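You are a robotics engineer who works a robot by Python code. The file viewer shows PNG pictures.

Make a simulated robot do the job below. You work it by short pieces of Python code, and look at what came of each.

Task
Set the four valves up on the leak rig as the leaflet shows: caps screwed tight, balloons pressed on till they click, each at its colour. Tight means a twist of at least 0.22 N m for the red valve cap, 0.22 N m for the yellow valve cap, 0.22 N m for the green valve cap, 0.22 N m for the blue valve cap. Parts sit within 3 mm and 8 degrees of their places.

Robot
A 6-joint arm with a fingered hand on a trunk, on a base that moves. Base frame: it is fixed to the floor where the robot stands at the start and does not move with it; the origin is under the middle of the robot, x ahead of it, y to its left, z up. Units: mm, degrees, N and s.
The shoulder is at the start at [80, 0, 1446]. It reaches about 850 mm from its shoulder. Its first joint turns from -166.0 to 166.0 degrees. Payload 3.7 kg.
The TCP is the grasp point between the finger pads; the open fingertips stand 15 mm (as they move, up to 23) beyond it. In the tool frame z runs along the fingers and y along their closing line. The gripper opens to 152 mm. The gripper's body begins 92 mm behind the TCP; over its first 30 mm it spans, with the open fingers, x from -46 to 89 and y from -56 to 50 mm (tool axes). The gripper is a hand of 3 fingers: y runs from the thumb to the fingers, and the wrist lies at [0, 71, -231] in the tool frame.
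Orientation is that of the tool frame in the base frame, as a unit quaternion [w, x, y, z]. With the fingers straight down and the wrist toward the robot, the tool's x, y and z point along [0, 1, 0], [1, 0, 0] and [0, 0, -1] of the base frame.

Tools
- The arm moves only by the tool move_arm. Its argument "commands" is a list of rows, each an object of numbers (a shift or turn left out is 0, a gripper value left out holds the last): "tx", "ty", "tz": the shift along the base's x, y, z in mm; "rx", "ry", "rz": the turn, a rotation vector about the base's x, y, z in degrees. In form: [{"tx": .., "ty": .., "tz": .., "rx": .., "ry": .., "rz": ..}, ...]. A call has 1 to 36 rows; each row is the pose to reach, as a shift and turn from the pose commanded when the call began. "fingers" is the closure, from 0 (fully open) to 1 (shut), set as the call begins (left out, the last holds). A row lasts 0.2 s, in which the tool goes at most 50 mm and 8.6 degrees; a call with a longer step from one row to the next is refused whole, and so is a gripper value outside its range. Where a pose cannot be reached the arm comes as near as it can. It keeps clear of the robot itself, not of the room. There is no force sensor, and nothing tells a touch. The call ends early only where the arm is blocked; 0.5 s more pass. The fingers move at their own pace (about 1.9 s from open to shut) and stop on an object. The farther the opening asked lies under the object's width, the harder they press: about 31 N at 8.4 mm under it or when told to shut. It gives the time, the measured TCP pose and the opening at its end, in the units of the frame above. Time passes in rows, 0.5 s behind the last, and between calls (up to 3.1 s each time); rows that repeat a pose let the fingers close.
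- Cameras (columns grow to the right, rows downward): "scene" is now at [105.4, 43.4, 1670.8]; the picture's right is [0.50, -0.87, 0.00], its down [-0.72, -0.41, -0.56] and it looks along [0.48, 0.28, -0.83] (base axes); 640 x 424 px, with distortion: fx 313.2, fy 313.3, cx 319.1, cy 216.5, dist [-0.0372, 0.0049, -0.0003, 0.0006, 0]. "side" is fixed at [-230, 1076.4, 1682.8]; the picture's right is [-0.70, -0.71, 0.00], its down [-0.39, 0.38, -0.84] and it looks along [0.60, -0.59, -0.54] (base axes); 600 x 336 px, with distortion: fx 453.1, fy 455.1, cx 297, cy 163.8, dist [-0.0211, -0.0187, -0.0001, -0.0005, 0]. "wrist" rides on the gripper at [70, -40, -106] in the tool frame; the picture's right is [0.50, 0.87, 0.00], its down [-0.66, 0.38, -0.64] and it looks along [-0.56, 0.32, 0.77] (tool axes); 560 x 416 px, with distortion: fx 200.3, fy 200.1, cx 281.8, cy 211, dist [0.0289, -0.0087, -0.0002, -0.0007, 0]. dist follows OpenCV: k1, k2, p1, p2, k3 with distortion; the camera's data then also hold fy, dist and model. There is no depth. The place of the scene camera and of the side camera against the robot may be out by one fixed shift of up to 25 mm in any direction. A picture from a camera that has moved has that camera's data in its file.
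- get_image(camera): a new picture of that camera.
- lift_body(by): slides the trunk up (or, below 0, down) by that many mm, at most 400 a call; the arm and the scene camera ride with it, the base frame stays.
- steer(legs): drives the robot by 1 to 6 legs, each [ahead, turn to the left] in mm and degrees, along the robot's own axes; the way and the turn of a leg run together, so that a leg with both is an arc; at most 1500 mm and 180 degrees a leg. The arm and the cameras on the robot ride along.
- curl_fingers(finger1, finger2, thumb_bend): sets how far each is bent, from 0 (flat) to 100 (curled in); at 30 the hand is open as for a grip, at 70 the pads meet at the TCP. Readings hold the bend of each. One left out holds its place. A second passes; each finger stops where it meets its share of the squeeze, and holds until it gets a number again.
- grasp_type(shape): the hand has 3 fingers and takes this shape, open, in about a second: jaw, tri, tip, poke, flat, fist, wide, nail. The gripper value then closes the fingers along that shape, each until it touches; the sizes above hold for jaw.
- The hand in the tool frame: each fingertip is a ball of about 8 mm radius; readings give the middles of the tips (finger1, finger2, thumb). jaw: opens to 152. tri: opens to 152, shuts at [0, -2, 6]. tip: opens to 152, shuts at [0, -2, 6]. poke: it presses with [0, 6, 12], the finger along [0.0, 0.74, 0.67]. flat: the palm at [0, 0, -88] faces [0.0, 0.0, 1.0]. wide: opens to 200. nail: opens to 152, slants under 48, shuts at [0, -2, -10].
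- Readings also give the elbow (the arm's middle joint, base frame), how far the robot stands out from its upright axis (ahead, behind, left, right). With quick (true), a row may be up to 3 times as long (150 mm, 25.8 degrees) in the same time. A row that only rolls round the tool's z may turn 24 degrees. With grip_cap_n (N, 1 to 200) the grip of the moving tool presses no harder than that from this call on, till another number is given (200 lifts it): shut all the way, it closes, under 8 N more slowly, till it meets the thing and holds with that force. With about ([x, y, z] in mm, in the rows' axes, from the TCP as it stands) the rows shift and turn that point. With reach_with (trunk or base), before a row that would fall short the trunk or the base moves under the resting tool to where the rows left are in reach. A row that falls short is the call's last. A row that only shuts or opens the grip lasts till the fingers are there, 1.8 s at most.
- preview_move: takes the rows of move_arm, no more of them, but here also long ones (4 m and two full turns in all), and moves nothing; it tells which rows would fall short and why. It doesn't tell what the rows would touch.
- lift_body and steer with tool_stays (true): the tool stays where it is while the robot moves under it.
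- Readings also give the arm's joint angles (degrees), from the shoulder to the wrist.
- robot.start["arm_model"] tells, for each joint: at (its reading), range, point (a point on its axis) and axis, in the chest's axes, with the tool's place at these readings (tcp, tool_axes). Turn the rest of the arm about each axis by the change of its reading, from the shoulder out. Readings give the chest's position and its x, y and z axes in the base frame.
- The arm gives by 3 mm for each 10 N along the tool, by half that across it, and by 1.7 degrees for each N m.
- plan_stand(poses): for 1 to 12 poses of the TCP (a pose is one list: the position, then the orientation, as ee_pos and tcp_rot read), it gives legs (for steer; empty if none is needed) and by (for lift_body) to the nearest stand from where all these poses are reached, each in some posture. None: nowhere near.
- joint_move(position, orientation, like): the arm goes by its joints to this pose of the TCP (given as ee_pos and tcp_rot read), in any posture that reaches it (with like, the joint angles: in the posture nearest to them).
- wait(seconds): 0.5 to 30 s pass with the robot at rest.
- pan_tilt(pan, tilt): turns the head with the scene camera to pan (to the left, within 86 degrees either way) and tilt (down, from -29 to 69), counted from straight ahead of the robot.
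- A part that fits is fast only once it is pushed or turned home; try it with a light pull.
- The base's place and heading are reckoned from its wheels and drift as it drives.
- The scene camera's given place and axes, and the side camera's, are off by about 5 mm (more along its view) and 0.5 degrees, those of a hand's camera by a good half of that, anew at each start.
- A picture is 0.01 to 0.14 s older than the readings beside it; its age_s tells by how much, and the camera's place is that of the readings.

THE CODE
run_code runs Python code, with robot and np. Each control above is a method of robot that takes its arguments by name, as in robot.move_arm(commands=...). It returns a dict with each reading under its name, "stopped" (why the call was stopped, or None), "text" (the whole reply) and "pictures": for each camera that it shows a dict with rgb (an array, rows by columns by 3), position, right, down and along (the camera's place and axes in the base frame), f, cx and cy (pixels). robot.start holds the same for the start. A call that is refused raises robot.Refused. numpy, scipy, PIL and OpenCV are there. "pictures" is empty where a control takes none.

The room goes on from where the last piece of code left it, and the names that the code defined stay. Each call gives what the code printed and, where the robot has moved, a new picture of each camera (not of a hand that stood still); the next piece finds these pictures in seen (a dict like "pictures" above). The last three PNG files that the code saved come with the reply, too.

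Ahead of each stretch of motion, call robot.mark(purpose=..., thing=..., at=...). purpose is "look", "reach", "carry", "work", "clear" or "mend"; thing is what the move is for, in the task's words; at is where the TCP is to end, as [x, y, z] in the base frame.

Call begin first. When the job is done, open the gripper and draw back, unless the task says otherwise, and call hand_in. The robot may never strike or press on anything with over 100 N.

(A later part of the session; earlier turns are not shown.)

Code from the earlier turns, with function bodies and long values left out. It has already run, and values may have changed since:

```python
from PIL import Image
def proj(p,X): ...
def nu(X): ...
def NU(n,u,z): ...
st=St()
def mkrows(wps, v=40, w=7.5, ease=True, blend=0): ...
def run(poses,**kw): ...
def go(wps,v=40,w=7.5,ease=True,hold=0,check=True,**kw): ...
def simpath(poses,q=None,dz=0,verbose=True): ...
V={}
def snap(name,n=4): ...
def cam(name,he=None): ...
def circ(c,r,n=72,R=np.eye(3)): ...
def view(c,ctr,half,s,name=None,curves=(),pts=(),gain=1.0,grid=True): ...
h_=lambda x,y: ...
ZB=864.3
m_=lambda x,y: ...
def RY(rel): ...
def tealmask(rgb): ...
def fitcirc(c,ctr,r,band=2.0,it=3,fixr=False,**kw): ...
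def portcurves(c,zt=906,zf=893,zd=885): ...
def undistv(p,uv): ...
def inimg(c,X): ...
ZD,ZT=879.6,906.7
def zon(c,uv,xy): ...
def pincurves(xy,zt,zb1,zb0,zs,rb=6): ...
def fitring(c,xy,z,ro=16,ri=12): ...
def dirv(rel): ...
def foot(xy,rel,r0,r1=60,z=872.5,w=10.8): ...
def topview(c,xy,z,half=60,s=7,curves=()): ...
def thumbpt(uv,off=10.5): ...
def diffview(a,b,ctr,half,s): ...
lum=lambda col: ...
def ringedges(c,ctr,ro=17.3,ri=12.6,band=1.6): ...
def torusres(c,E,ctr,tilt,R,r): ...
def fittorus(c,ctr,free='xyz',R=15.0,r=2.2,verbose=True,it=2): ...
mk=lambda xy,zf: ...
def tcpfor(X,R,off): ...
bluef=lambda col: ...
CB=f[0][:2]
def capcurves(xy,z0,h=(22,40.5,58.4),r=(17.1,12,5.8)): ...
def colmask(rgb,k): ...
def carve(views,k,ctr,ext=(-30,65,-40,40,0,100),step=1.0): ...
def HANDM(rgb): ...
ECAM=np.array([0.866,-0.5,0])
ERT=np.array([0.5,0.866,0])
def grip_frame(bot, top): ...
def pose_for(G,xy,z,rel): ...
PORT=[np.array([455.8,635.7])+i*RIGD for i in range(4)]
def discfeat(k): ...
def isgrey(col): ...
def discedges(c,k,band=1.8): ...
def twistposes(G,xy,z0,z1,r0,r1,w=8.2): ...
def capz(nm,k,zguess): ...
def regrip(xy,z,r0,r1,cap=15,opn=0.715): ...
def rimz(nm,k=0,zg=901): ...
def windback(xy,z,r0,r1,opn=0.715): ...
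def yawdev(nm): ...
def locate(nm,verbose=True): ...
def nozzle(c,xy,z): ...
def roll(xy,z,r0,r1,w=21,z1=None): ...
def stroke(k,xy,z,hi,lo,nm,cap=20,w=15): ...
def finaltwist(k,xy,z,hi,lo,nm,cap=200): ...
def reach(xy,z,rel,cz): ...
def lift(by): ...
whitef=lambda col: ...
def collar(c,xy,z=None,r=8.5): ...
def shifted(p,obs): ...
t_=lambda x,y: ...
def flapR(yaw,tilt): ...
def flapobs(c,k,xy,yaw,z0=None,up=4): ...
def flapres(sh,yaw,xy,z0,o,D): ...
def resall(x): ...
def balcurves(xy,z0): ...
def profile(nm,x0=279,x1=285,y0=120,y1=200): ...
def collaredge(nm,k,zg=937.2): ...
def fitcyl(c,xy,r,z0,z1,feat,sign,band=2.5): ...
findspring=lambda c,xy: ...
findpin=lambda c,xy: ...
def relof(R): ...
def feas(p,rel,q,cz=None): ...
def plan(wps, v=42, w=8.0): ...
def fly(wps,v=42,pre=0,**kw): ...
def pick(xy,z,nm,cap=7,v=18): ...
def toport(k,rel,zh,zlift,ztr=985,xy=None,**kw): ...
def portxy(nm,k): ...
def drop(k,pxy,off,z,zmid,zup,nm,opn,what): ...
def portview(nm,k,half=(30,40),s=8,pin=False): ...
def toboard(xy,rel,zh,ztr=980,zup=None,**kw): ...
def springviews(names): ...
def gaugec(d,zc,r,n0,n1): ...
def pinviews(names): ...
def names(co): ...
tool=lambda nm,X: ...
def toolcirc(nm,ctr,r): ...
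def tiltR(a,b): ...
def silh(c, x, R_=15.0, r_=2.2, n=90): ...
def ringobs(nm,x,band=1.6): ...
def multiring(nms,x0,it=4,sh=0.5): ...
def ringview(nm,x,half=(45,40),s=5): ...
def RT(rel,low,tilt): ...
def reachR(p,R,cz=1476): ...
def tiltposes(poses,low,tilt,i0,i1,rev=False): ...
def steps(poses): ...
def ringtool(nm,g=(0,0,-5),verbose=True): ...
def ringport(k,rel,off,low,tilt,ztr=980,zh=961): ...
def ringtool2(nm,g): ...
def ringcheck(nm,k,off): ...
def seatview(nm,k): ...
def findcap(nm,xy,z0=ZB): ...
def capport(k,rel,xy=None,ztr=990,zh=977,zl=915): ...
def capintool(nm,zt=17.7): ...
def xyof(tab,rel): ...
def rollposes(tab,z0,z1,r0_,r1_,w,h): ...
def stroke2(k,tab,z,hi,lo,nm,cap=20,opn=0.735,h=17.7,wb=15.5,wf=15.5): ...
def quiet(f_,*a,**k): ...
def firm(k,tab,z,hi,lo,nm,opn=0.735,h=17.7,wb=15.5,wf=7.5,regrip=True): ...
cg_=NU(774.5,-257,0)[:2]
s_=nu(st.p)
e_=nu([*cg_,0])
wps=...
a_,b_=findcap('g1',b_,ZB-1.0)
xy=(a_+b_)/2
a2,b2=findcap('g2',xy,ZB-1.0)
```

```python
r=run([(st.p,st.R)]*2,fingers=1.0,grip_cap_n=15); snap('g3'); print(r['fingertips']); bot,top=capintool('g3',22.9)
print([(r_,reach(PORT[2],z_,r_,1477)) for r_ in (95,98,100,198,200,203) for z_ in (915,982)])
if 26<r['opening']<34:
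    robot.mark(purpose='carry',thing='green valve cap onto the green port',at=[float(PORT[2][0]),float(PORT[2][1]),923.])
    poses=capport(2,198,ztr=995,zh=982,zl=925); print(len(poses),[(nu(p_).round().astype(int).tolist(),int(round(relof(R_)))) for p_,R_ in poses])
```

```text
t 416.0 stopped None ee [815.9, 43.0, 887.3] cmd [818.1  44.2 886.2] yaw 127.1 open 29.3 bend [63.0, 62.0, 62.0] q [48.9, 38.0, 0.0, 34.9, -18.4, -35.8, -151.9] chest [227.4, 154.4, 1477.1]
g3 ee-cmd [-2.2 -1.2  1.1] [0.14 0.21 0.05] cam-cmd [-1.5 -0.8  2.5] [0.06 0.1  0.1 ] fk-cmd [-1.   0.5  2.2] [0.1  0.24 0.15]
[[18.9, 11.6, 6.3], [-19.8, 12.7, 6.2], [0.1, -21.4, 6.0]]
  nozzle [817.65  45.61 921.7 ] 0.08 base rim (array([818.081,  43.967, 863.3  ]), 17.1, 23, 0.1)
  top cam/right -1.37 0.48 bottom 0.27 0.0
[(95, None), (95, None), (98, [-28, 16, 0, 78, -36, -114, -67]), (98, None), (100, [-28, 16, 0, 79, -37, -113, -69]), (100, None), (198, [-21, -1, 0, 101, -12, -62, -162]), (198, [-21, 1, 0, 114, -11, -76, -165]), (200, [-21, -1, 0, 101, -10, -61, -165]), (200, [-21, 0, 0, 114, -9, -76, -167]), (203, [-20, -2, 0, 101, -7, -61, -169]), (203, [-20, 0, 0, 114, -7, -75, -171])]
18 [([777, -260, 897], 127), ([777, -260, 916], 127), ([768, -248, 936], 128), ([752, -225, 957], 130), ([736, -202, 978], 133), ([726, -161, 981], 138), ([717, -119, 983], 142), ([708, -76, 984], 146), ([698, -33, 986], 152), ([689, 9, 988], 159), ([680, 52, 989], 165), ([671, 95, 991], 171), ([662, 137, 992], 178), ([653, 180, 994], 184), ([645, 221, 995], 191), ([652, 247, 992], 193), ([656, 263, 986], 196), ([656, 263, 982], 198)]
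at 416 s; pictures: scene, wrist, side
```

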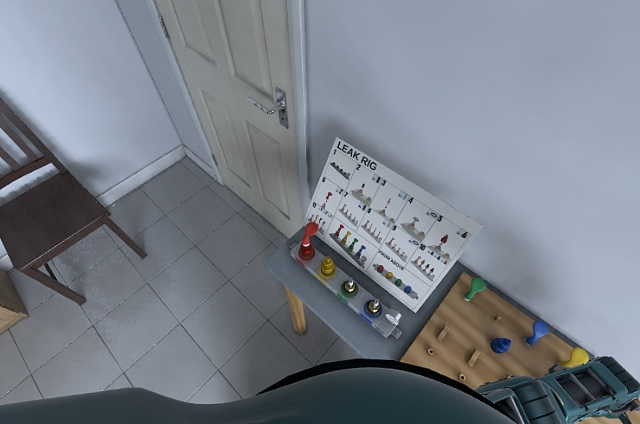

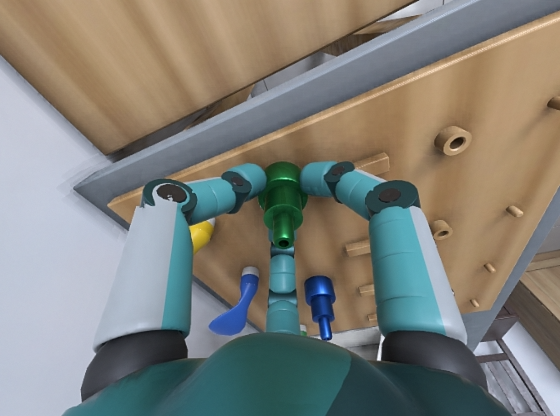

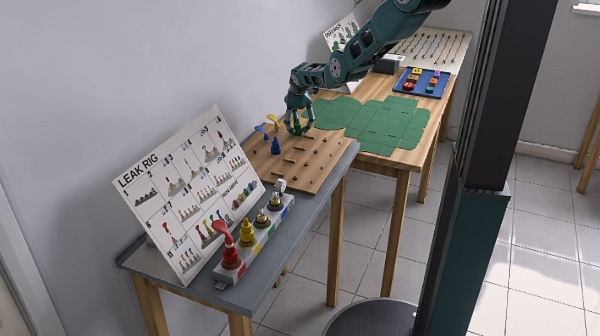

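```python
run(capport(2,200,ztr=995,zh=982,zl=925)); snap('g4'); pxy=portxy('g4',2); bot,top=capintool('g4',22.9)
Image.fromarray(view(cam('g4'),(282,200),(45,75),6,gain=1.5,curves=capcurves(st.p[:2],st.p[2]-22.9)+[circ([*pxy,ZD],24.35)])).save('a.png')
```

```text
t 420.2 stopped None ee [511.6, 485.7, 982.6] cmd [513.4 486.5 982. ] yaw -160.3 open 29.7 bend [64.0, 62.0, 63.0] q [-21.0, 0.5, 0.0, 114.3, -9.1, -75.8, -166.8] chest [227.2, 154.7, 1477.1]
g4 ee-cmd [-1.8 -0.8  0.6] [ 0.2   0.16 -0.28] cam-cmd [-1.9 -0.6  1.2] [ 0.14  0.1  -0.34] fk-cmd [-0.7  0.5  1.4] [ 0.15  0.12 -0.24]
g4 dev [-0.24 -0.59  0.06] rot [ 0.17  0.13 -0.13] [(0, 10), (1, 28), (2, 92), (3, 99)] res 0.27
  port direct [513.905 486.709] by rig [513.639 487.047]
  nozzle [ 511.88  486.93 1017.5 ] 0.08 base rim (array([513.533, 486.607, 959.1  ]), 17.1, 23, 0.09)
  top cam/right -1.59 0.03 bottom 0.08 -0.18
at 420 s; pictures: scene, wrist, side, a.png
```

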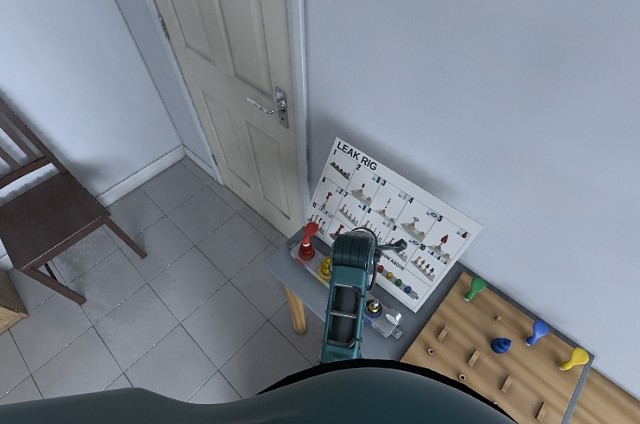

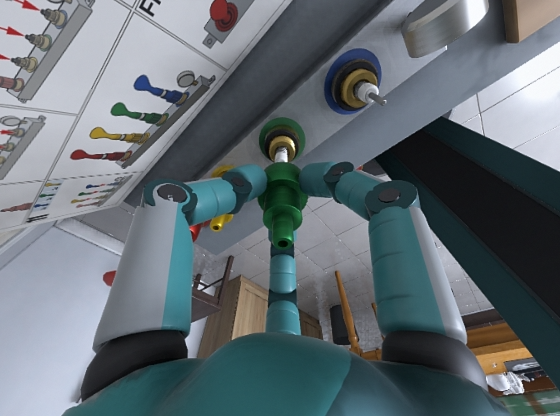

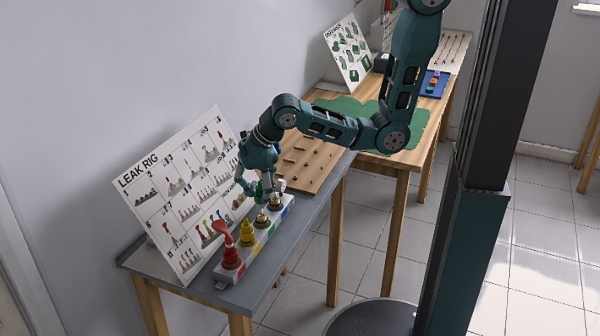

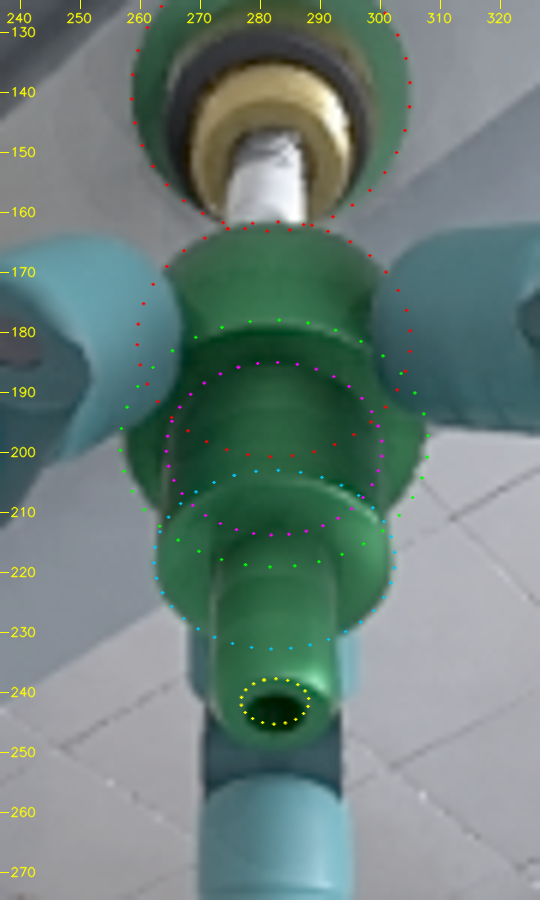

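```python
Gg=grip_frame(0.1*ECAM-0.15*ERT+np.array([0,0,22.9]),-1.1*ECAM-0.35*ERT+np.array([0,0,-35.5]))
xy=np.array([513.4,486.8])
go([pose_for(Gg,xy,948,200),pose_for(Gg,xy,912,200)],v=[10,14],w=3); snap('g5'); pxy=portxy('g5',2); xr=PORT[2]-V['g5']['dev'][:2]
xyg=(pxy+xr)/2; print('target',xyg,'shift',xyg-xy)
if np.linalg.norm(xyg-xy)<1.5:
    go([pose_for(Gg,xyg,909,200),pose_for(Gg,xyg,899.6,200)],v=4); snap('g6'); zz=capz('g6',2,901.5)
    x,c=locate('g6',False)
    Image.fromarray(view(c,(282,200),(45,75),6,gain=1.5,curves=capcurves(PORT[2],901.7)+[circ([*PORT[2],ZD],24.35)])).save('a.png')
```

```text
t 421.7 stopped None ee [512.1, 485.4, 936.1] cmd [513.7 486.5 934.9] yaw -160.3 open 29.5 bend [64.0, 62.0, 63.0] q [-20.0, -1.1, 0.0, 105.8, -8.1, -65.9, -165.8] chest [227.2, 154.6, 1477.1]
g5 ee-cmd [-1.6 -1.1  1.2] [ 0.17  0.   -0.29] cam-cmd [-0.6 -1.5  1.5] [ 0.19 -0.06 -0.26] fk-cmd [-0.6 -0.4  1.7] [ 0.06  0.03 -0.28]
g5 dev [-0.11 -0.37  0.4 ] rot [ 0.18 -0.03 -0.08] [(1, 24), (2, 61), (3, 89)] res 0.32
  port direct [513.596 486.627] by rig [513.512 486.826]
target [513.554 486.726] shift [ 0.154 -0.074]
t 423.2 stopped None ee [512.1, 484.9, 925.1] cmd [513.8 486.4 922.5] yaw -160.3 open 29.7 bend [64.0, 62.0, 62.0] q [-20.0, -1.2, 0.0, 103.5, -8.3, -63.3, -165.5] chest [226.8, 154.2, 1477.1]
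g6 ee-cmd [-1.7 -1.5  2.6] [ 0.17  0.   -0.29] cam-cmd [-2.2 -1.2  2.4] [ 0.23 -0.06 -0.23] fk-cmd [0.3 0.6 3.3] [ 0.18 -0.17 -0.2 ]
g6 dev [ 0.05 -0.42  1.23] rot [ 0.2  -0.03 -0.06] [(1, 27), (2, 53), (3, 84)] res 0.33
  nozzle px [282.  244.3] r 0.05 cap bottom z 901.63 miss 0.37
at 423 s; pictures: scene, wrist, side, a.png
```

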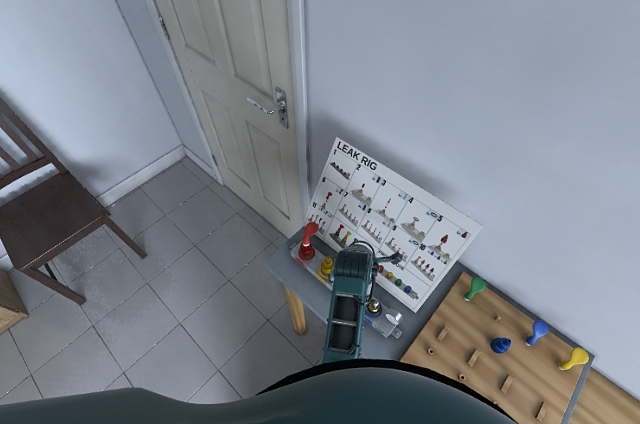

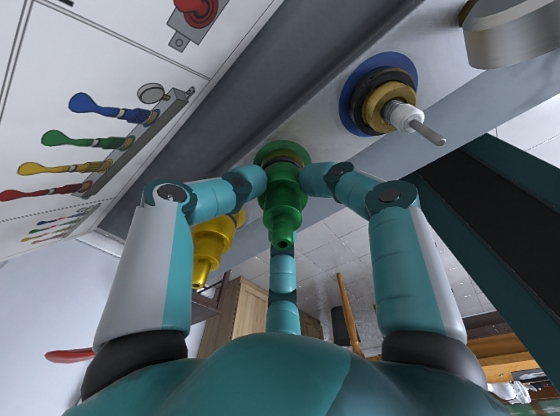

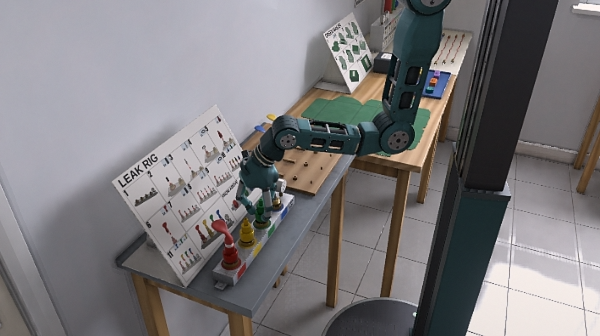

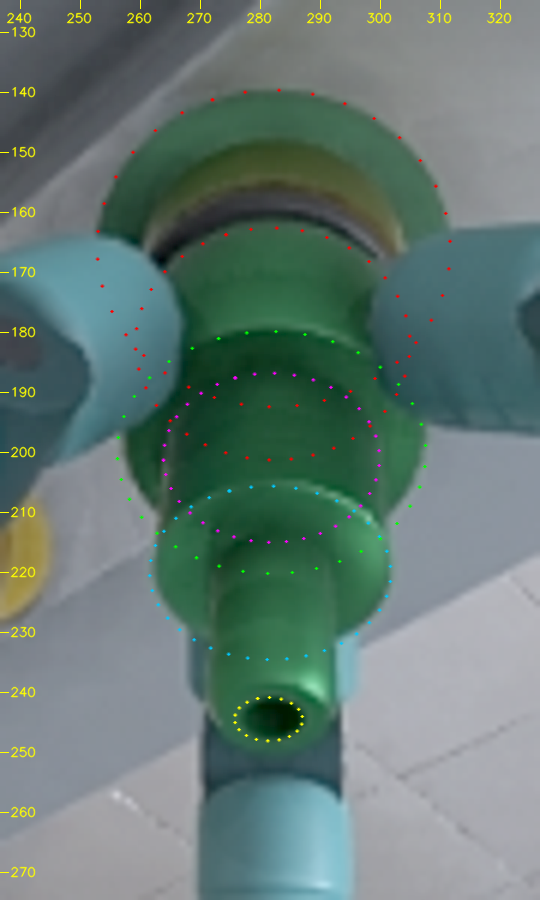

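```python
TG={200:np.array([513.5,486.75]),101:np.array([513.2,485.6])}
robot.mark(purpose='work',thing='screw the green valve cap tight',at=[float(PORT[2][0]),float(PORT[2][1]),915.])
n_=12; poses=[pose_for(Gg,xyof(TG,200-96*(i+1)/n_),899.6-0.4*(i+1)/n_,200-96*(i+1)/n_) for i in range(n_)]
bad,Q=simpath(poses); assert not bad
run(poses); st.rel=104; snap('g7'); zz=capz('g7',2,901.2); print('yawdev',yawdev('g7'))
if zz<901.5:
    for i in range(8,11):
        zz=quiet(stroke2,2,TG,zz-0.2,200,101,f'g{i}',opn=0.725,wb=20,wf=16.5)
        if yawdev(f'g{i}')>0.15: break
```

```text
bad [] min [ -29.   -1.    0.   83.  -40. -112. -155.] max [-22.  14.   0. 102. -15. -65. -73.] end [ -28.   14.    0.   83.  -38. -112.  -73.]
t 426.1 stopped None ee [509.9, 484.1, 925.5] cmd [512.8 485.4 922.1] yaw 103.9 open 29.3 bend [64.0, 62.0, 63.0] q [-28.6, 13.9, 0.0, 84.2, -38.5, -112.8, -72.9] chest [227.3, 155.6, 1475.9]
g7 ee-cmd [-2.9 -1.3  3.4] [-0.38 -0.1  -0.09] cam-cmd [-1.9 -2.3  2.1] [-0.14 -0.12 -0.13] fk-cmd [-1.1 -0.3  2.2] [-0.15 -0.04 -0.04]
g7 dev [0.3  0.34 1.58] rot [-0.26 -0.1   0.09] [(1, 51), (2, 50), (3, 87)] res 0.35
  nozzle px [282.9 244.2] r 0.08 cap bottom z 901.46 miss 0.47
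yawdev -0.11
g8 dev [-0.16  1.19  0.17] rot [-0.22 -0.01  0.06] [(1, 46), (2, 47), (3, 87)] res 0.35
  nozzle px [282.1 248.9] r 0.0 cap bottom z 901.05 miss 0.42
== open 42.9 YAWDEV -0.19 cap z 901.05
g9 dev [ 0.77  1.57 -0.3 ] rot [-0.03 -0.07 -0.16] [(1, 46), (2, 46), (3, 85)] res 0.37
  nozzle px [283.6 248.9] r 0.08 cap bottom z 900.63 miss 0.51
== open 41.7 YAWDEV -0.43 cap z 900.63
g10 dev [0.3  2.28 2.32] rot [-0.01  0.45  0.47] [(1, 46), (2, 50), (3, 87)] res 0.36
  nozzle px [282.4 244.1] r 0.01 cap bottom z 900.20 miss 0.32
== open 42.2 YAWDEV 0.19 cap z 900.2
at 444 s; pictures: scene, wrist, side
```

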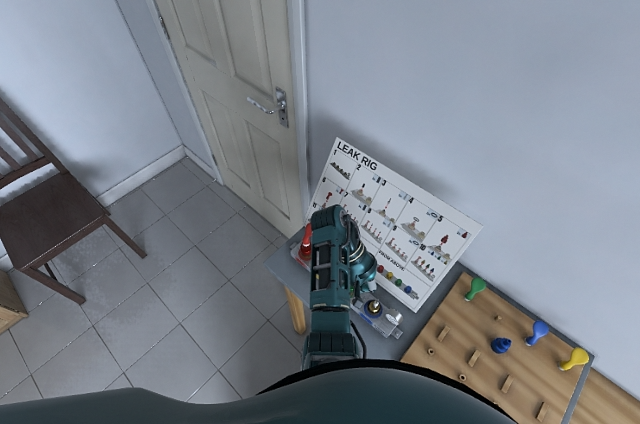

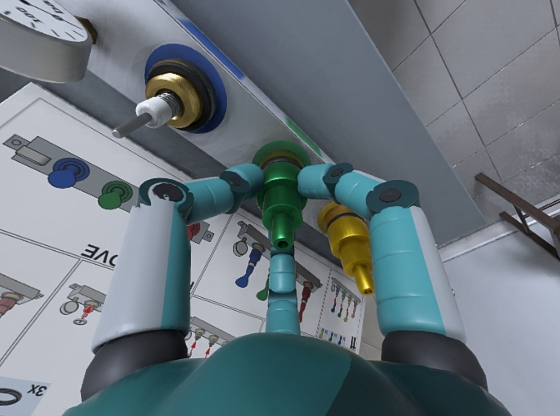

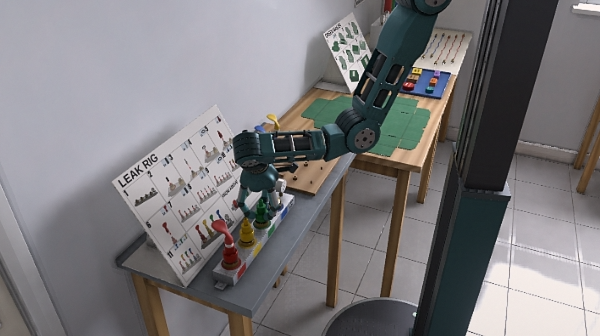

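```python
for r in st.log[-9:]: print(r['t'],r['ee_pos'],r['joint angles'],r['opening'],r['fingertips'],r['stopped'],r['chest position'])
print(st.last['text'][:600])
Image.fromarray(np.hstack([view(cam(nm),(282,200),(45,75),5,gain=1.5) for nm in ('g8','g9','g10')])).save('a.png')
```

```text
428.5 [511.5, 484.2, 920.3] [-21.0, -1.6, 0.0, 102.8, -9.9, -62.2, -164.5] 42.9 [[24.7, 15.7, 6.2], [-24.9, 15.0, 6.0], [0.2, -29.2, 5.9]] None [228.1, 154.2, 1477.5]
430.2 [510.8, 484.9, 920.1] [-21.0, -1.6, 0.0, 102.6, -9.9, -62.1, -164.4] 31.7 [[17.6, 11.4, 4.8], [-20.3, 11.8, 5.8], [-0.6, -21.4, 5.0]] None [228.2, 154.3, 1477.5]
431.8 [510.1, 484.9, 920.5] [-28.3, 15.3, 0.0, 81.0, -37.5, -114.0, -70.1] 31.2 [[17.9, 10.2, 4.4], [-20.0, 12.4, 5.0], [-0.6, -21.4, 5.0]] None [227.8, 155.4, 1477.1]
434.5 [510.8, 486.0, 920.2] [-21.3, -1.5, 0.0, 102.5, -10.2, -62.1, -164.4] 41.7 [[26.0, 15.7, 6.4], [-24.6, 14.1, 6.1], [0.2, -29.0, 5.3]] None [228.6, 153.4, 1476.6]
436.3 [510.1, 486.0, 918.9] [-21.3, -1.5, 0.0, 102.5, -10.3, -62.1, -164.1] 28.7 [[18.9, 10.8, 6.0], [-20.2, 10.8, 5.7], [0.0, -22.7, 6.3]] None [228.4, 155.5, 1476.1]
438.0 [510.9, 484.9, 919.4] [-28.2, 15.4, 0.0, 80.8, -37.3, -113.8, -69.8] 29.3 [[19.6, 11.2, 6.1], [-20.2, 10.8, 5.7], [0.0, -22.7, 6.3]] None [227.1, 158.0, 1476.3]
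440.8 [510.0, 483.8, 921.1] [-21.2, -1.3, 0.0, 102.7, -9.9, -62.8, -164.7] 42.2 [[25.4, 14.8, 6.4], [-24.3, 15.7, 5.4], [0.6, -29.3, 6.2]] None [228.5, 153.3, 1477.6]
442.7 [510.4, 485.6, 920.3] [-21.3, -1.3, 0.0, 102.6, -10.4, -62.8, -164.3] 32.4 [[18.0, 9.9, 4.5], [-20.2, 11.6, 5.6], [-0.3, -21.0, 4.6]] None [228.0, 152.8, 1477.6]
444.2 [509.8, 485.9, 921.5] [-28.1, 15.6, 0.0, 80.8, -37.3, -113.9, -70.7] 32.6 [[17.8, 10.4, 3.8], [-19.1, 11.1, 5.4], [-0.3, -21.0, 4.6]] None [228.0, 153.7, 1477.6]
t: 444.2
ee_pos: [509.8, 485.9, 921.5]
tcp_rot: [-0.004, -0.283, 0.959, 0.001]
opening: 32.6
shape: jaw
bend: [65.0, 63.0, 62.0]
fingertips: [[17.8, 10.4, 3.8], [-19.1, 11.1, 5.4], [-0.3, -21.0, 4.6]]
joint angles: [-28.1, 15.6, 0.0, 80.8, -37.3, -113.9, -70.7]
elbow: [353.6, 310.1, 1157.1]
joints allow a turn about the tool's z of: [0.0, -100.0]
trunk travel left (down, up): [-837.0, 3.0]
robot x, y, heading: [223.9, 151.9, 34.1]
stands out: [483.0, 268.0, 304.0, 304.0]
chest position: [228.0, 153.7, 1477.6]
chest axes: [[0.8257, 0.5641, 0.0], [-0.5641, 0.8257, -0.0004], [-0.0003, 0.0003, 1.0
at 444 s; pictures: a.png
```

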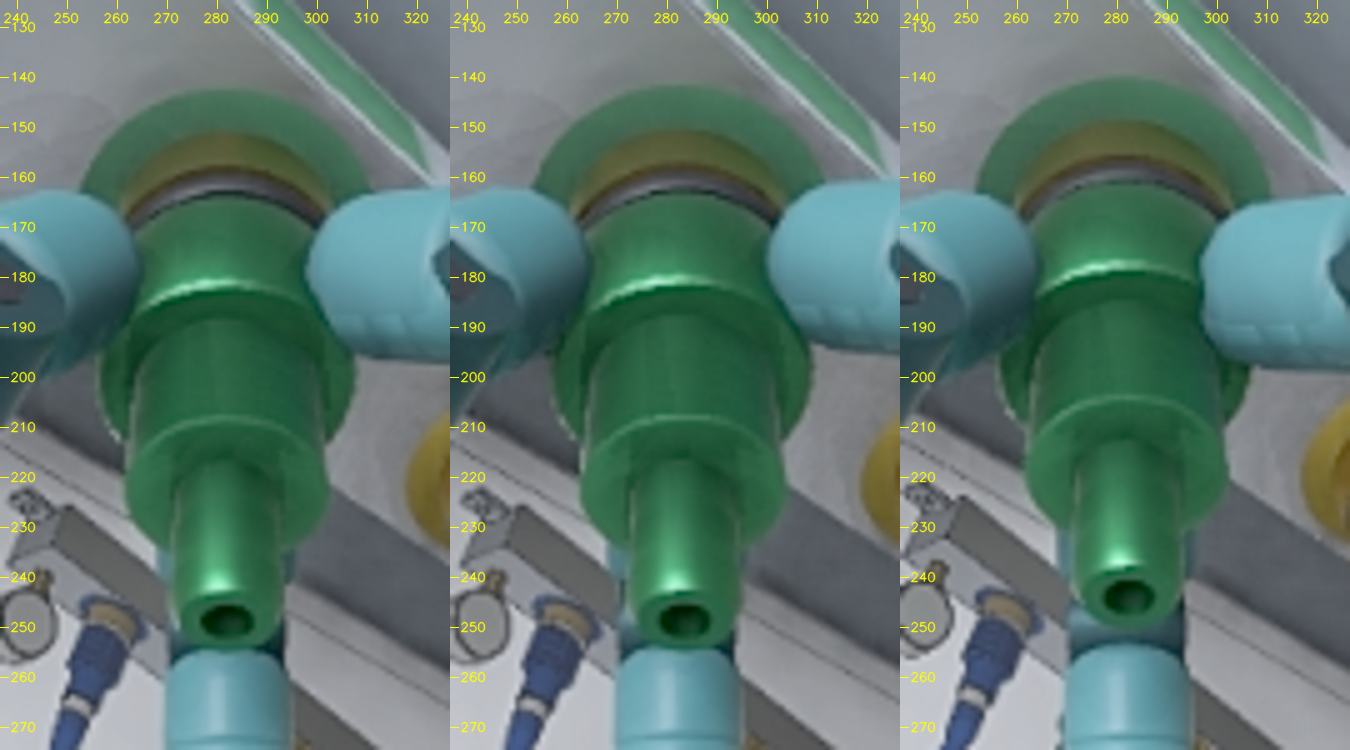

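```python
TG={200:np.array([513.5,486.75]),104:np.array([513.2,485.4])}
for i in range(11,17):
    zp=zz; zz=quiet(stroke2,2,TG,zz-0.3,201,104,f'g{i}',opn=0.725,wb=20,wf=16.5)
    if (yawdev(f'g{i}')>0.15 and zp-zz<0.3) or yawdev(f'g{i}')>0.35 or zz<897.5: break
```

```text
g11 dev [0.5  1.99 0.37] rot [-0.26 -0.14 -0.25] [(1, 53), (2, 46), (3, 85)] res 0.39
  nozzle px [282.8 247.8] r 0.08 cap bottom z 899.83 miss 0.5
== open 42.3 YAWDEV -0.52 cap z 899.83
g12 dev [0.3  1.46 0.42] rot [ 0.12 -0.33  0.14] [(1, 51), (2, 45), (3, 85)] res 0.36
  nozzle px [282.6 248.8] r 0.01 cap bottom z 899.42 miss 0.39
== open 41.6 YAWDEV -0.06 cap z 899.42
g13 dev [0.65 1.21 0.69] rot [-0.14 -0.22  0.15] [(1, 54), (2, 46), (3, 85)] res 0.36
  nozzle px [283.6 248.3] r 0.0 cap bottom z 899.07 miss 0.46
== open 41.2 YAWDEV -0.17 cap z 899.07
g14 dev [-0.06  1.52  0.28] rot [ 0.03 -0.43 -0.12] [(1, 53), (2, 45), (3, 84)] res 0.37
  nozzle px [281.7 248.9] r 0.0 cap bottom z 898.60 miss 0.36
== open 43.3 YAWDEV -0.36 cap z 898.6
g15 dev [-0.6   1.02 -0.18] rot [0.07 0.01 0.22] [(1, 56), (2, 43), (3, 84)] res 0.36
  nozzle px [281.6 250.5] r 0.0 cap bottom z 898.18 miss 0.29
== open 40.7 YAWDEV -0.02 cap z 898.18
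g16 dev [0.76 1.26 0.4 ] rot [ 0.05 -0.22  0.09] [(1, 56), (2, 44), (3, 86)] res 0.38
  nozzle px [283.6 248.7] r 0.09 cap bottom z 897.82 miss 0.35
== open 41.6 YAWDEV -0.11 cap z 897.82
at 482 s; pictures: scene, wrist, side
```

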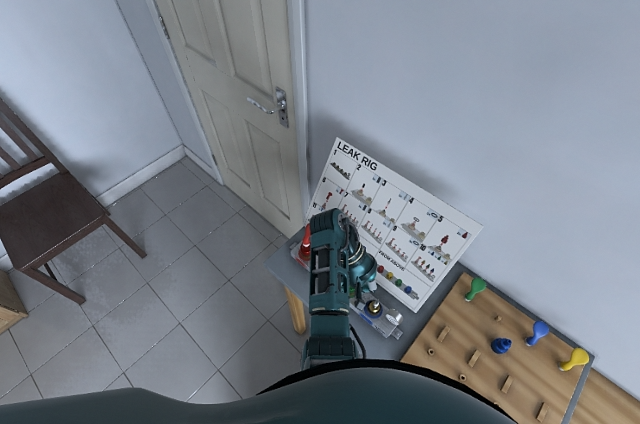

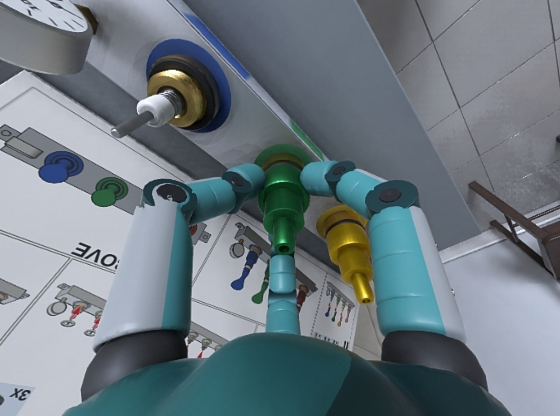

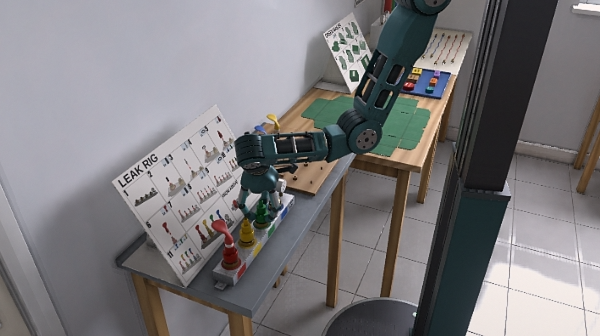

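```python
zz=quiet(stroke2,2,TG,zz-0.3,201,104,'g17',opn=0.725,wb=20,wf=16.5)
if yawdev('g17')<0.25: zz=quiet(firm,2,TG,zz-0.3,201,130,'g18',opn=0.725,wb=20,wf=9)
```

```text
g17 dev [-0.47  1.54  0.1 ] rot [-0.27 -0.17  0.33] [(1, 54), (2, 43), (3, 85)] res 0.36
  nozzle px [281.2 249.1] r 0.07 cap bottom z 897.37 miss 0.43
== open 42.4 YAWDEV 0.07 cap z 897.37
g18a dev [-1.16 -0.93 -0.68] rot [ 0.01 -0.03 -0.01] [(1, 32), (2, 44), (3, 83)] res 0.36
  nozzle px [281.2 249.6] r 0.1 cap bottom z 897.33 miss 0.34
== before: yaw -0.28 -0.01 z 897.33 open 31.4
g18 dev [-0.47  1.37  0.59] rot [0.17 0.03 0.92] [(0, 32), (1, 43), (2, 45), (3, 83)] res 0.38
  nozzle px [281.8 248.3] r 0.05 cap bottom z 897.22 miss 0.28
== after: yaw 0.74 0.92 z 897.22 open 31.9 [[17.0, 10.3, 5.1], [-19.6, 11.1, 6.1], [0.5, -21.0, 5.1]]
at 496 s; pictures: scene, wrist, side
```

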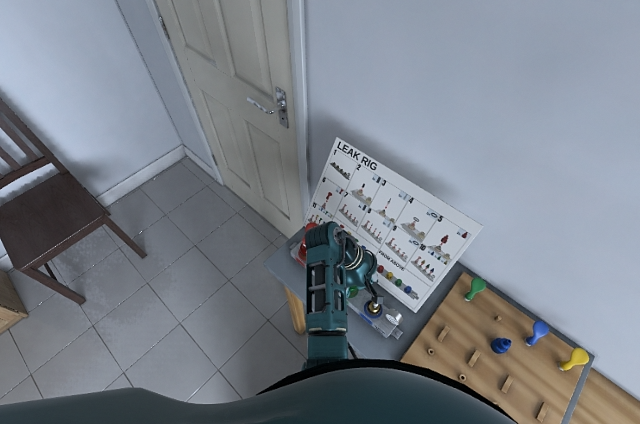

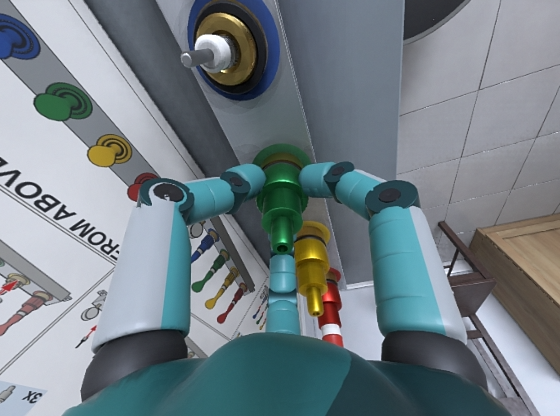

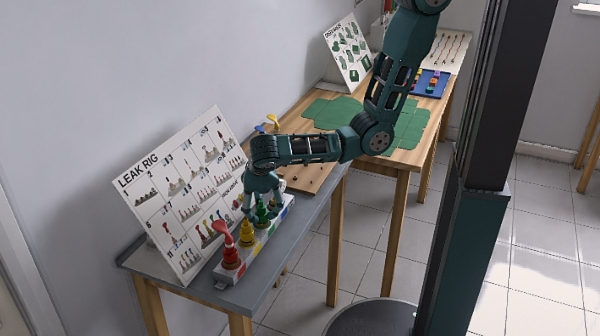

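```python
robot.mark(purpose='clear',thing='green valve cap',at=[float(st.p[0]),float(st.p[1]),982.])
run([(st.p,st.R)]*3+mkrows([([*st.p[:2],982],st.R)],v=24),fingers=0.72); snap('g19'); zz=capz('g19',2,897); print('yaw now',yawdev('g19'))
robot.mark(purpose='reach',thing='blue valve cap',at=[float(CB[0]),float(CB[1]),903.])
s_=nu(st.p);e_=nu([*CB,0])
wps=[(NU(s_[0]+2,s_[1]-45,984),131),(NU(705,70,982),133),(NU(e_[0]-22,e_[1]+50,972),133),(np.array([*CB,955.]),133),(np.array([*CB,945.]),133)]
fly(wps,v=[32,46,46,28,14],fingers=0.765); snap('bl1'); a_,b_=findcap('bl1',CB,ZB-0.5); a_,b_=findcap('bl1',b_,ZB-0.5); print(nu([*a_,0]))
Image.fromarray(view(cam('bl1'),[*a_,ZB+30],(50,50),7,gain=1.5,curves=capcurves(a_,ZB-0.5))).save('a.png')
```

```text
t 498.8 stopped None ee [510.7, 484.3, 983.6] cmd [513.3 485.8 982. ] yaw 130.0 open 41.6 bend [59.0, 59.0, 59.0] q [-29.6, 10.9, 0.0, 101.2, -42.4, -108.4, -103.0] chest [227.1, 154.4, 1475.1]
g19 ee-cmd [-2.6 -1.5  1.6] [-0.02  0.26 -0.02] cam-cmd [-2.5 -1.9  0.8] [-0.08  0.16 -0.2 ] fk-cmd [-1.3 -0.2 -0.3] [-0.07  0.23  0.03]
g19 dev [-0.04  0.36  0.26] rot [-0.04  0.21  0.09] [(0, 40), (1, 71), (2, 85), (3, 112)] res 0.28
  nozzle px [282.2 180.4] r 0.18 cap bottom z 897.34 miss 0.31
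yaw now -0.11
rows 12 [130, 131, 132, 132, 133, 133, 133, 133, 133, 133, 133, 133]
t 501.7 stopped None ee [773.6, 190.0, 947.0] cmd [776.2 191.2 945. ] yaw 132.7 open 36.2 bend [61.0, 61.0, 60.0] q [31.3, 20.6, 0.0, 78.8, -20.1, -64.4, -148.3] chest [226.9, 154.3, 1475.1]
bl1 ee-cmd [-2.6 -1.2  2. ] [ 0.06 -0.1  -0.35] cam-cmd [-3.2 -0.7  1.9] [-0.05 -0.13 -0.16] fk-cmd [-0.7  1.1  0.6] [-0.08 -0.08 -0.23]
  nozzle [777.8  189.92 922.2 ] 0.13 base rim (array([777.966, 189.979, 863.8  ]), 17.1, 41, 0.14)
  nozzle [777.8  189.83 922.2 ] 0.16 base rim (array([777.967, 189.988, 863.8  ]), 17.1, 41, 0.11)
[ 793.031 -110.023    0.   ]
at 502 s; pictures: scene, wrist, side, a.png
```

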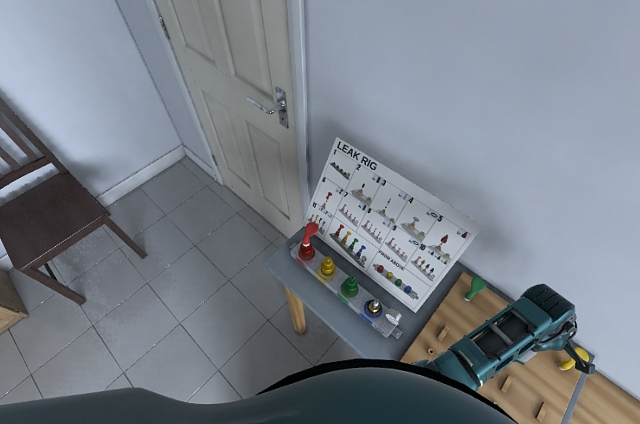

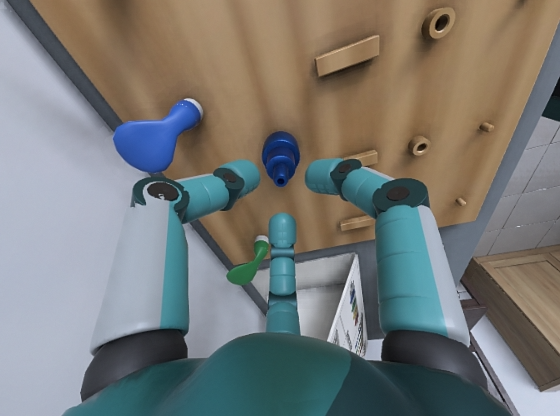

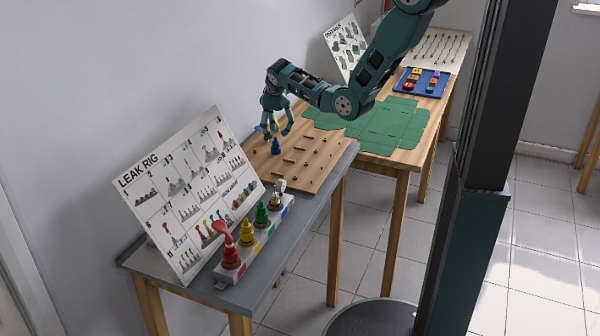

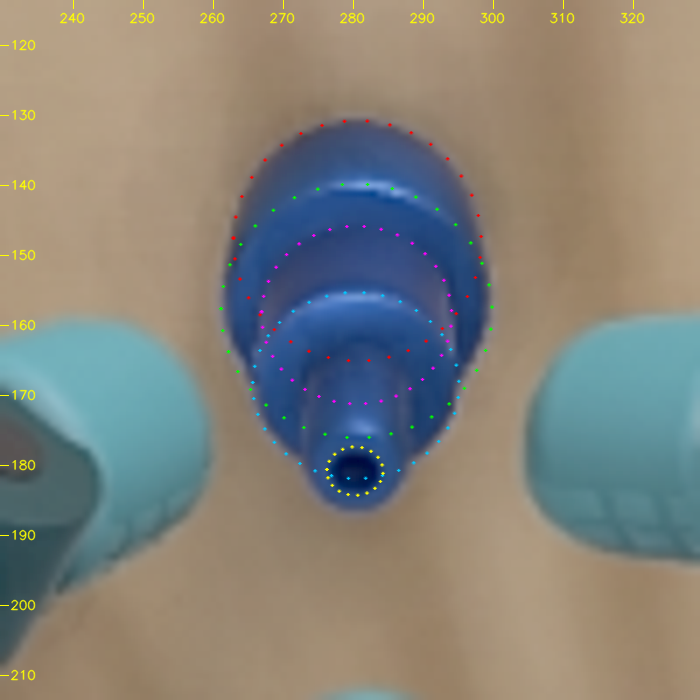

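```python
xy=(a_+b_)/2
go([([*xy,903.0],st.R)],v=16); snap('bl2'); bot,top=capintool('bl2',39.2)
if np.hypot(*top[:2])<1.6:
    r=run([(st.p,st.R)]*2,fingers=1.0,grip_cap_n=15); snap('bl3'); print(r['fingertips']); bot,top=capintool('bl3',39.2)
    Image.fromarray(np.hstack([view(cam(nm),[*xy,ZB+35],(45,55),6,gain=1.5,curves=capcurves(xy,ZB-0.5)) for nm in ('bl2','bl3')])).save('a.png')
print([(r_,reach(PORT[3],z_,r_,1476)) for r_ in (95,100,105,185,188,190) for z_ in (938,998)])
```

```text
t 503.5 stopped None ee [775.3, 188.9, 905.1] cmd [777.9 189.9 903. ] yaw 132.7 open 36.2 bend [61.0, 61.0, 60.0] q [31.5, 21.1, 0.0, 68.8, -21.9, -55.4, -144.6] chest [227.2, 154.2, 1475.0]
bl2 ee-cmd [-2.6 -1.   2.1] [ 0.06 -0.1  -0.35] cam-cmd [-5.1 -1.1  0.8] [-0.08 -0.02 -0.3 ] fk-cmd [-1.7  1.2  0.2] [-0.04 -0.13 -0.19]
  nozzle [778.66 190.25 922.2 ] 0.05 base rim (array([778.868, 190.034, 863.8  ]), 17.1, 39, 0.13)
  top cam/right -0.27 -0.81 bottom -0.04 -0.99
t 505.0 stopped None ee [775.6, 189.0, 905.1] cmd [777.9 189.9 903. ] yaw 132.7 open 17.5 bend [66.0, 64.0, 66.0] q [31.5, 21.1, 0.0, 68.8, -21.9, -55.4, -144.5] chest [227.4, 154.2, 1475.0]
bl3 ee-cmd [-2.3 -0.9  2.1] [ 0.06 -0.1  -0.35] cam-cmd [-4.8 -1.   0.9] [-0.07 -0.04 -0.3 ] fk-cmd [-1.6  1.3  0.2] [ 0.02 -0.15 -0.27]
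[[14.3, 8.3, 6.2], [-17.1, 9.7, 5.4], [0.5, -15.6, 6.1]]
  nozzle [777.69 191.02 922.2 ] 0.11 base rim (array([777.565, 189.857, 863.8  ]), 17.1, 34, 0.09)
  top cam/right -1.12 0.11 bottom 0.03 0.32
[(95, None), (95, None), (100, [-18, 8, 0, 96, -41, -113, -83]), (100, None), (105, [-18, 7, 0, 97, -41, -111, -87]), (105, None), (185, [-10, -7, 0, 112, -12, -67, -161]), (185, [-10, -4, 0, 123, -11, -80, -164]), (188, [-9, -7, 0, 112, -10, -67, -165]), (188, [-9, -4, 0, 123, -9, -80, -168]), (190, [-9, -7, 0, 112, -8, -66, -168]), (190, [-9, -4, 0, 123, -7, -80, -170])]
at 505 s; pictures: scene, wrist, side, a.png
```

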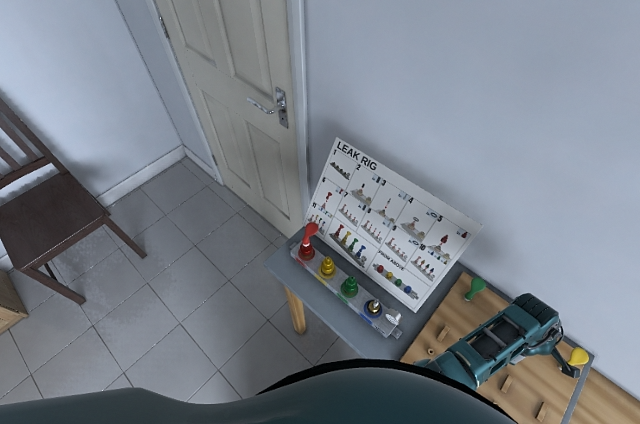

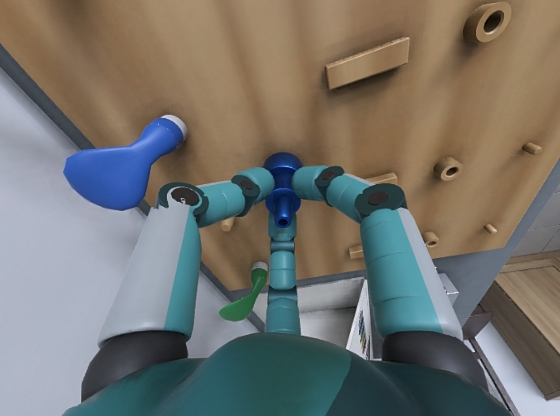

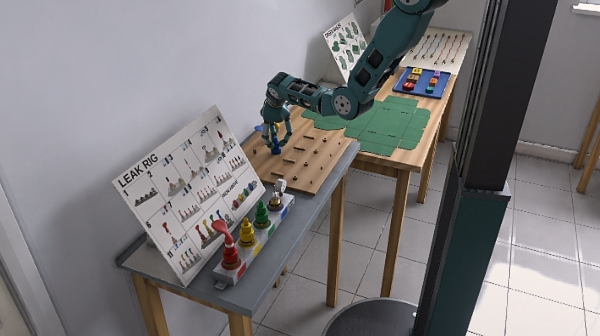

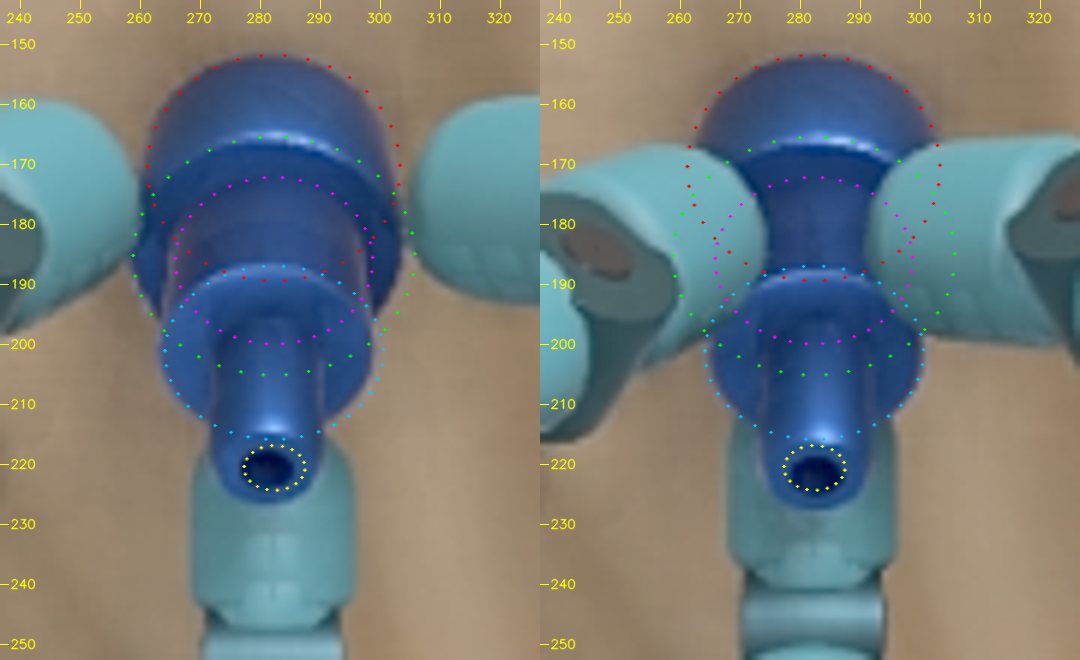

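```python
robot.mark(purpose='carry',thing='blue valve cap onto the blue port',at=[float(PORT[3][0]),float(PORT[3][1]),939.])
poses=capport(3,188,ztr=1008,zh=998,zl=935); print(len(poses),[(nu(p_).round().astype(int).tolist(),int(round(relof(R_)))) for p_,R_ in poses])
run(poses); snap('bl4'); pxy=portxy('bl4',3); bot,top=capintool('bl4',39.2)
Image.fromarray(view(cam('bl4'),(282,180),(45,65),6,gain=1.5,curves=capcurves(st.p[:2],st.p[2]-39.2)+[circ([*pxy,ZD],24.35)])).save('a.png')
```

```text
14 [([793, -110, 913], 133), ([793, -110, 932], 133), ([779, -93, 952], 135), ([763, -72, 972], 138), ([746, -51, 992], 140), ([729, -19, 995], 147), ([711, 14, 998], 154), ([693, 47, 1001], 161), ([676, 79, 1003], 168), ([658, 112, 1006], 175), ([645, 143, 1008], 181), ([652, 168, 1007], 183), ([656, 183, 1002], 186), ([656, 183, 998], 188)]
t 508.4 stopped None ee [539.7, 411.7, 999.0] cmd [542.2 411.8 998. ] yaw -172.3 open 18.5 bend [66.0, 65.0, 65.0] q [-9.7, -4.3, 0.0, 123.3, -9.6, -80.0, -166.8] chest [227.4, 154.3, 1475.1]
bl4 ee-cmd [-2.5 -0.1  1. ] [ 0.1  -0.06 -0.28] cam-cmd [-3.5 -0.7  1.5] [ 0.07 -0.16 -0.44] fk-cmd [-1.8  1.4 -0.2] [ 0.11 -0.05 -0.37]
bl4 dev [-1.86  0.4  -0.18] rot [ 0.08 -0.11 -0.21] [(1, 10), (2, 31), (3, 85)] res 0.26
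  port direct [543.814 411.289] by rig [544.064 411.443]
  nozzle [ 540.92  412.34 1017.2 ] 0.11 base rim (array([541.982, 411.665, 958.8  ]), 17.1, 34, 0.19)
  top cam/right -1.36 0.22 bottom -0.1 0.26
at 508 s; pictures: scene, wrist, side, a.png
```

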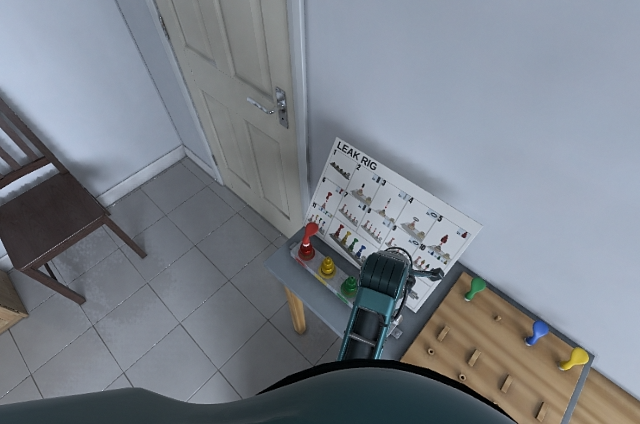

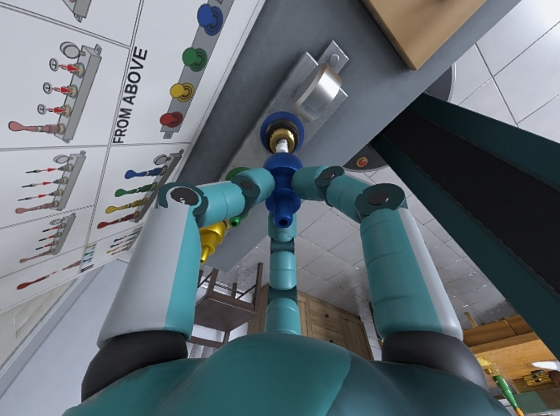

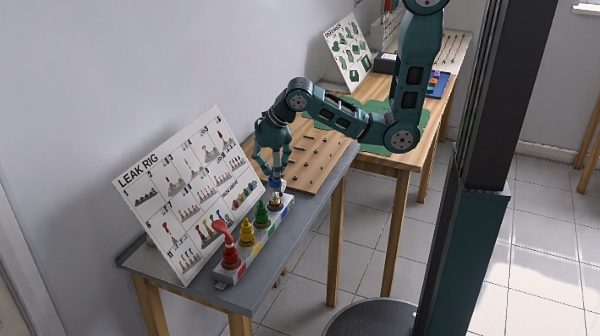

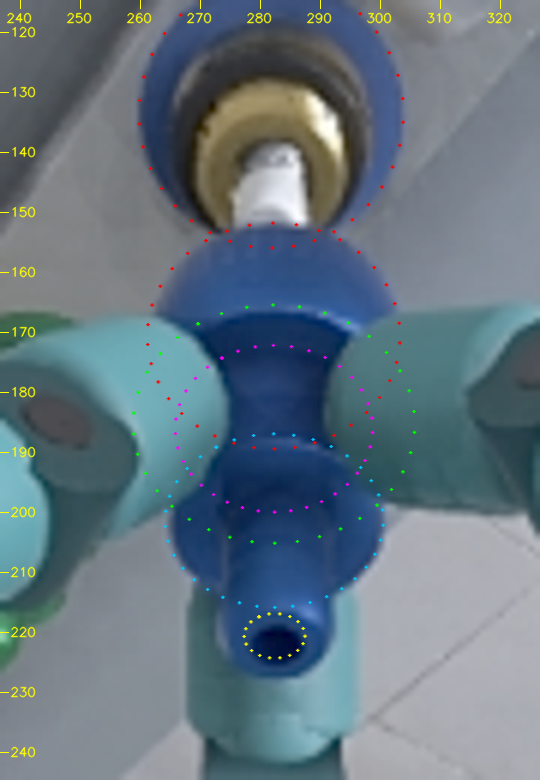

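```python
Gb=grip_frame(-0.1*ECAM+0.26*ERT+np.array([0,0,39.2]),-1.1*ECAM+0.05*ERT+np.array([0,0,-19.2]))
xy=np.array([543.3,411.4])
go([pose_for(Gb,xy,948,188),pose_for(Gb,xy,912,188)],v=[10,14],w=3); snap('bl5'); pxy=portxy('bl5',3); xr=PORT[3]-V['bl5']['dev'][:2]
Image.fromarray(view(cam('bl5'),(282,180),(55,65),6,gain=1.5,curves=capcurves(pxy,912)+[circ([*pxy,ZD],24.35)])).save('a.png')
```

```text
t 509.9 stopped None ee [540.8, 410.3, 953.4] cmd [544.  411.1 951.2] yaw -171.9 open 18.7 bend [66.0, 65.0, 65.0] q [-8.1, -6.4, 0.0, 115.1, -7.8, -69.7, -166.8] chest [227.2, 154.4, 1475.1]
bl5 ee-cmd [-3.2 -0.8  2.2] [0.04 0.03 0.13] cam-cmd [-4.  -0.6  2.4] [0.14 0.1  0.15] fk-cmd [-1.7  0.6  0.6] [ 0.09 -0.01  0.17]
bl5 dev [-1.59  0.11  0.11] rot [0.09 0.06 0.22] [(2, 22), (3, 70)] res 0.33
  port direct [543.928 411.569] by rig [543.793 411.726]
at 510 s; pictures: scene, wrist, side, a.png
```

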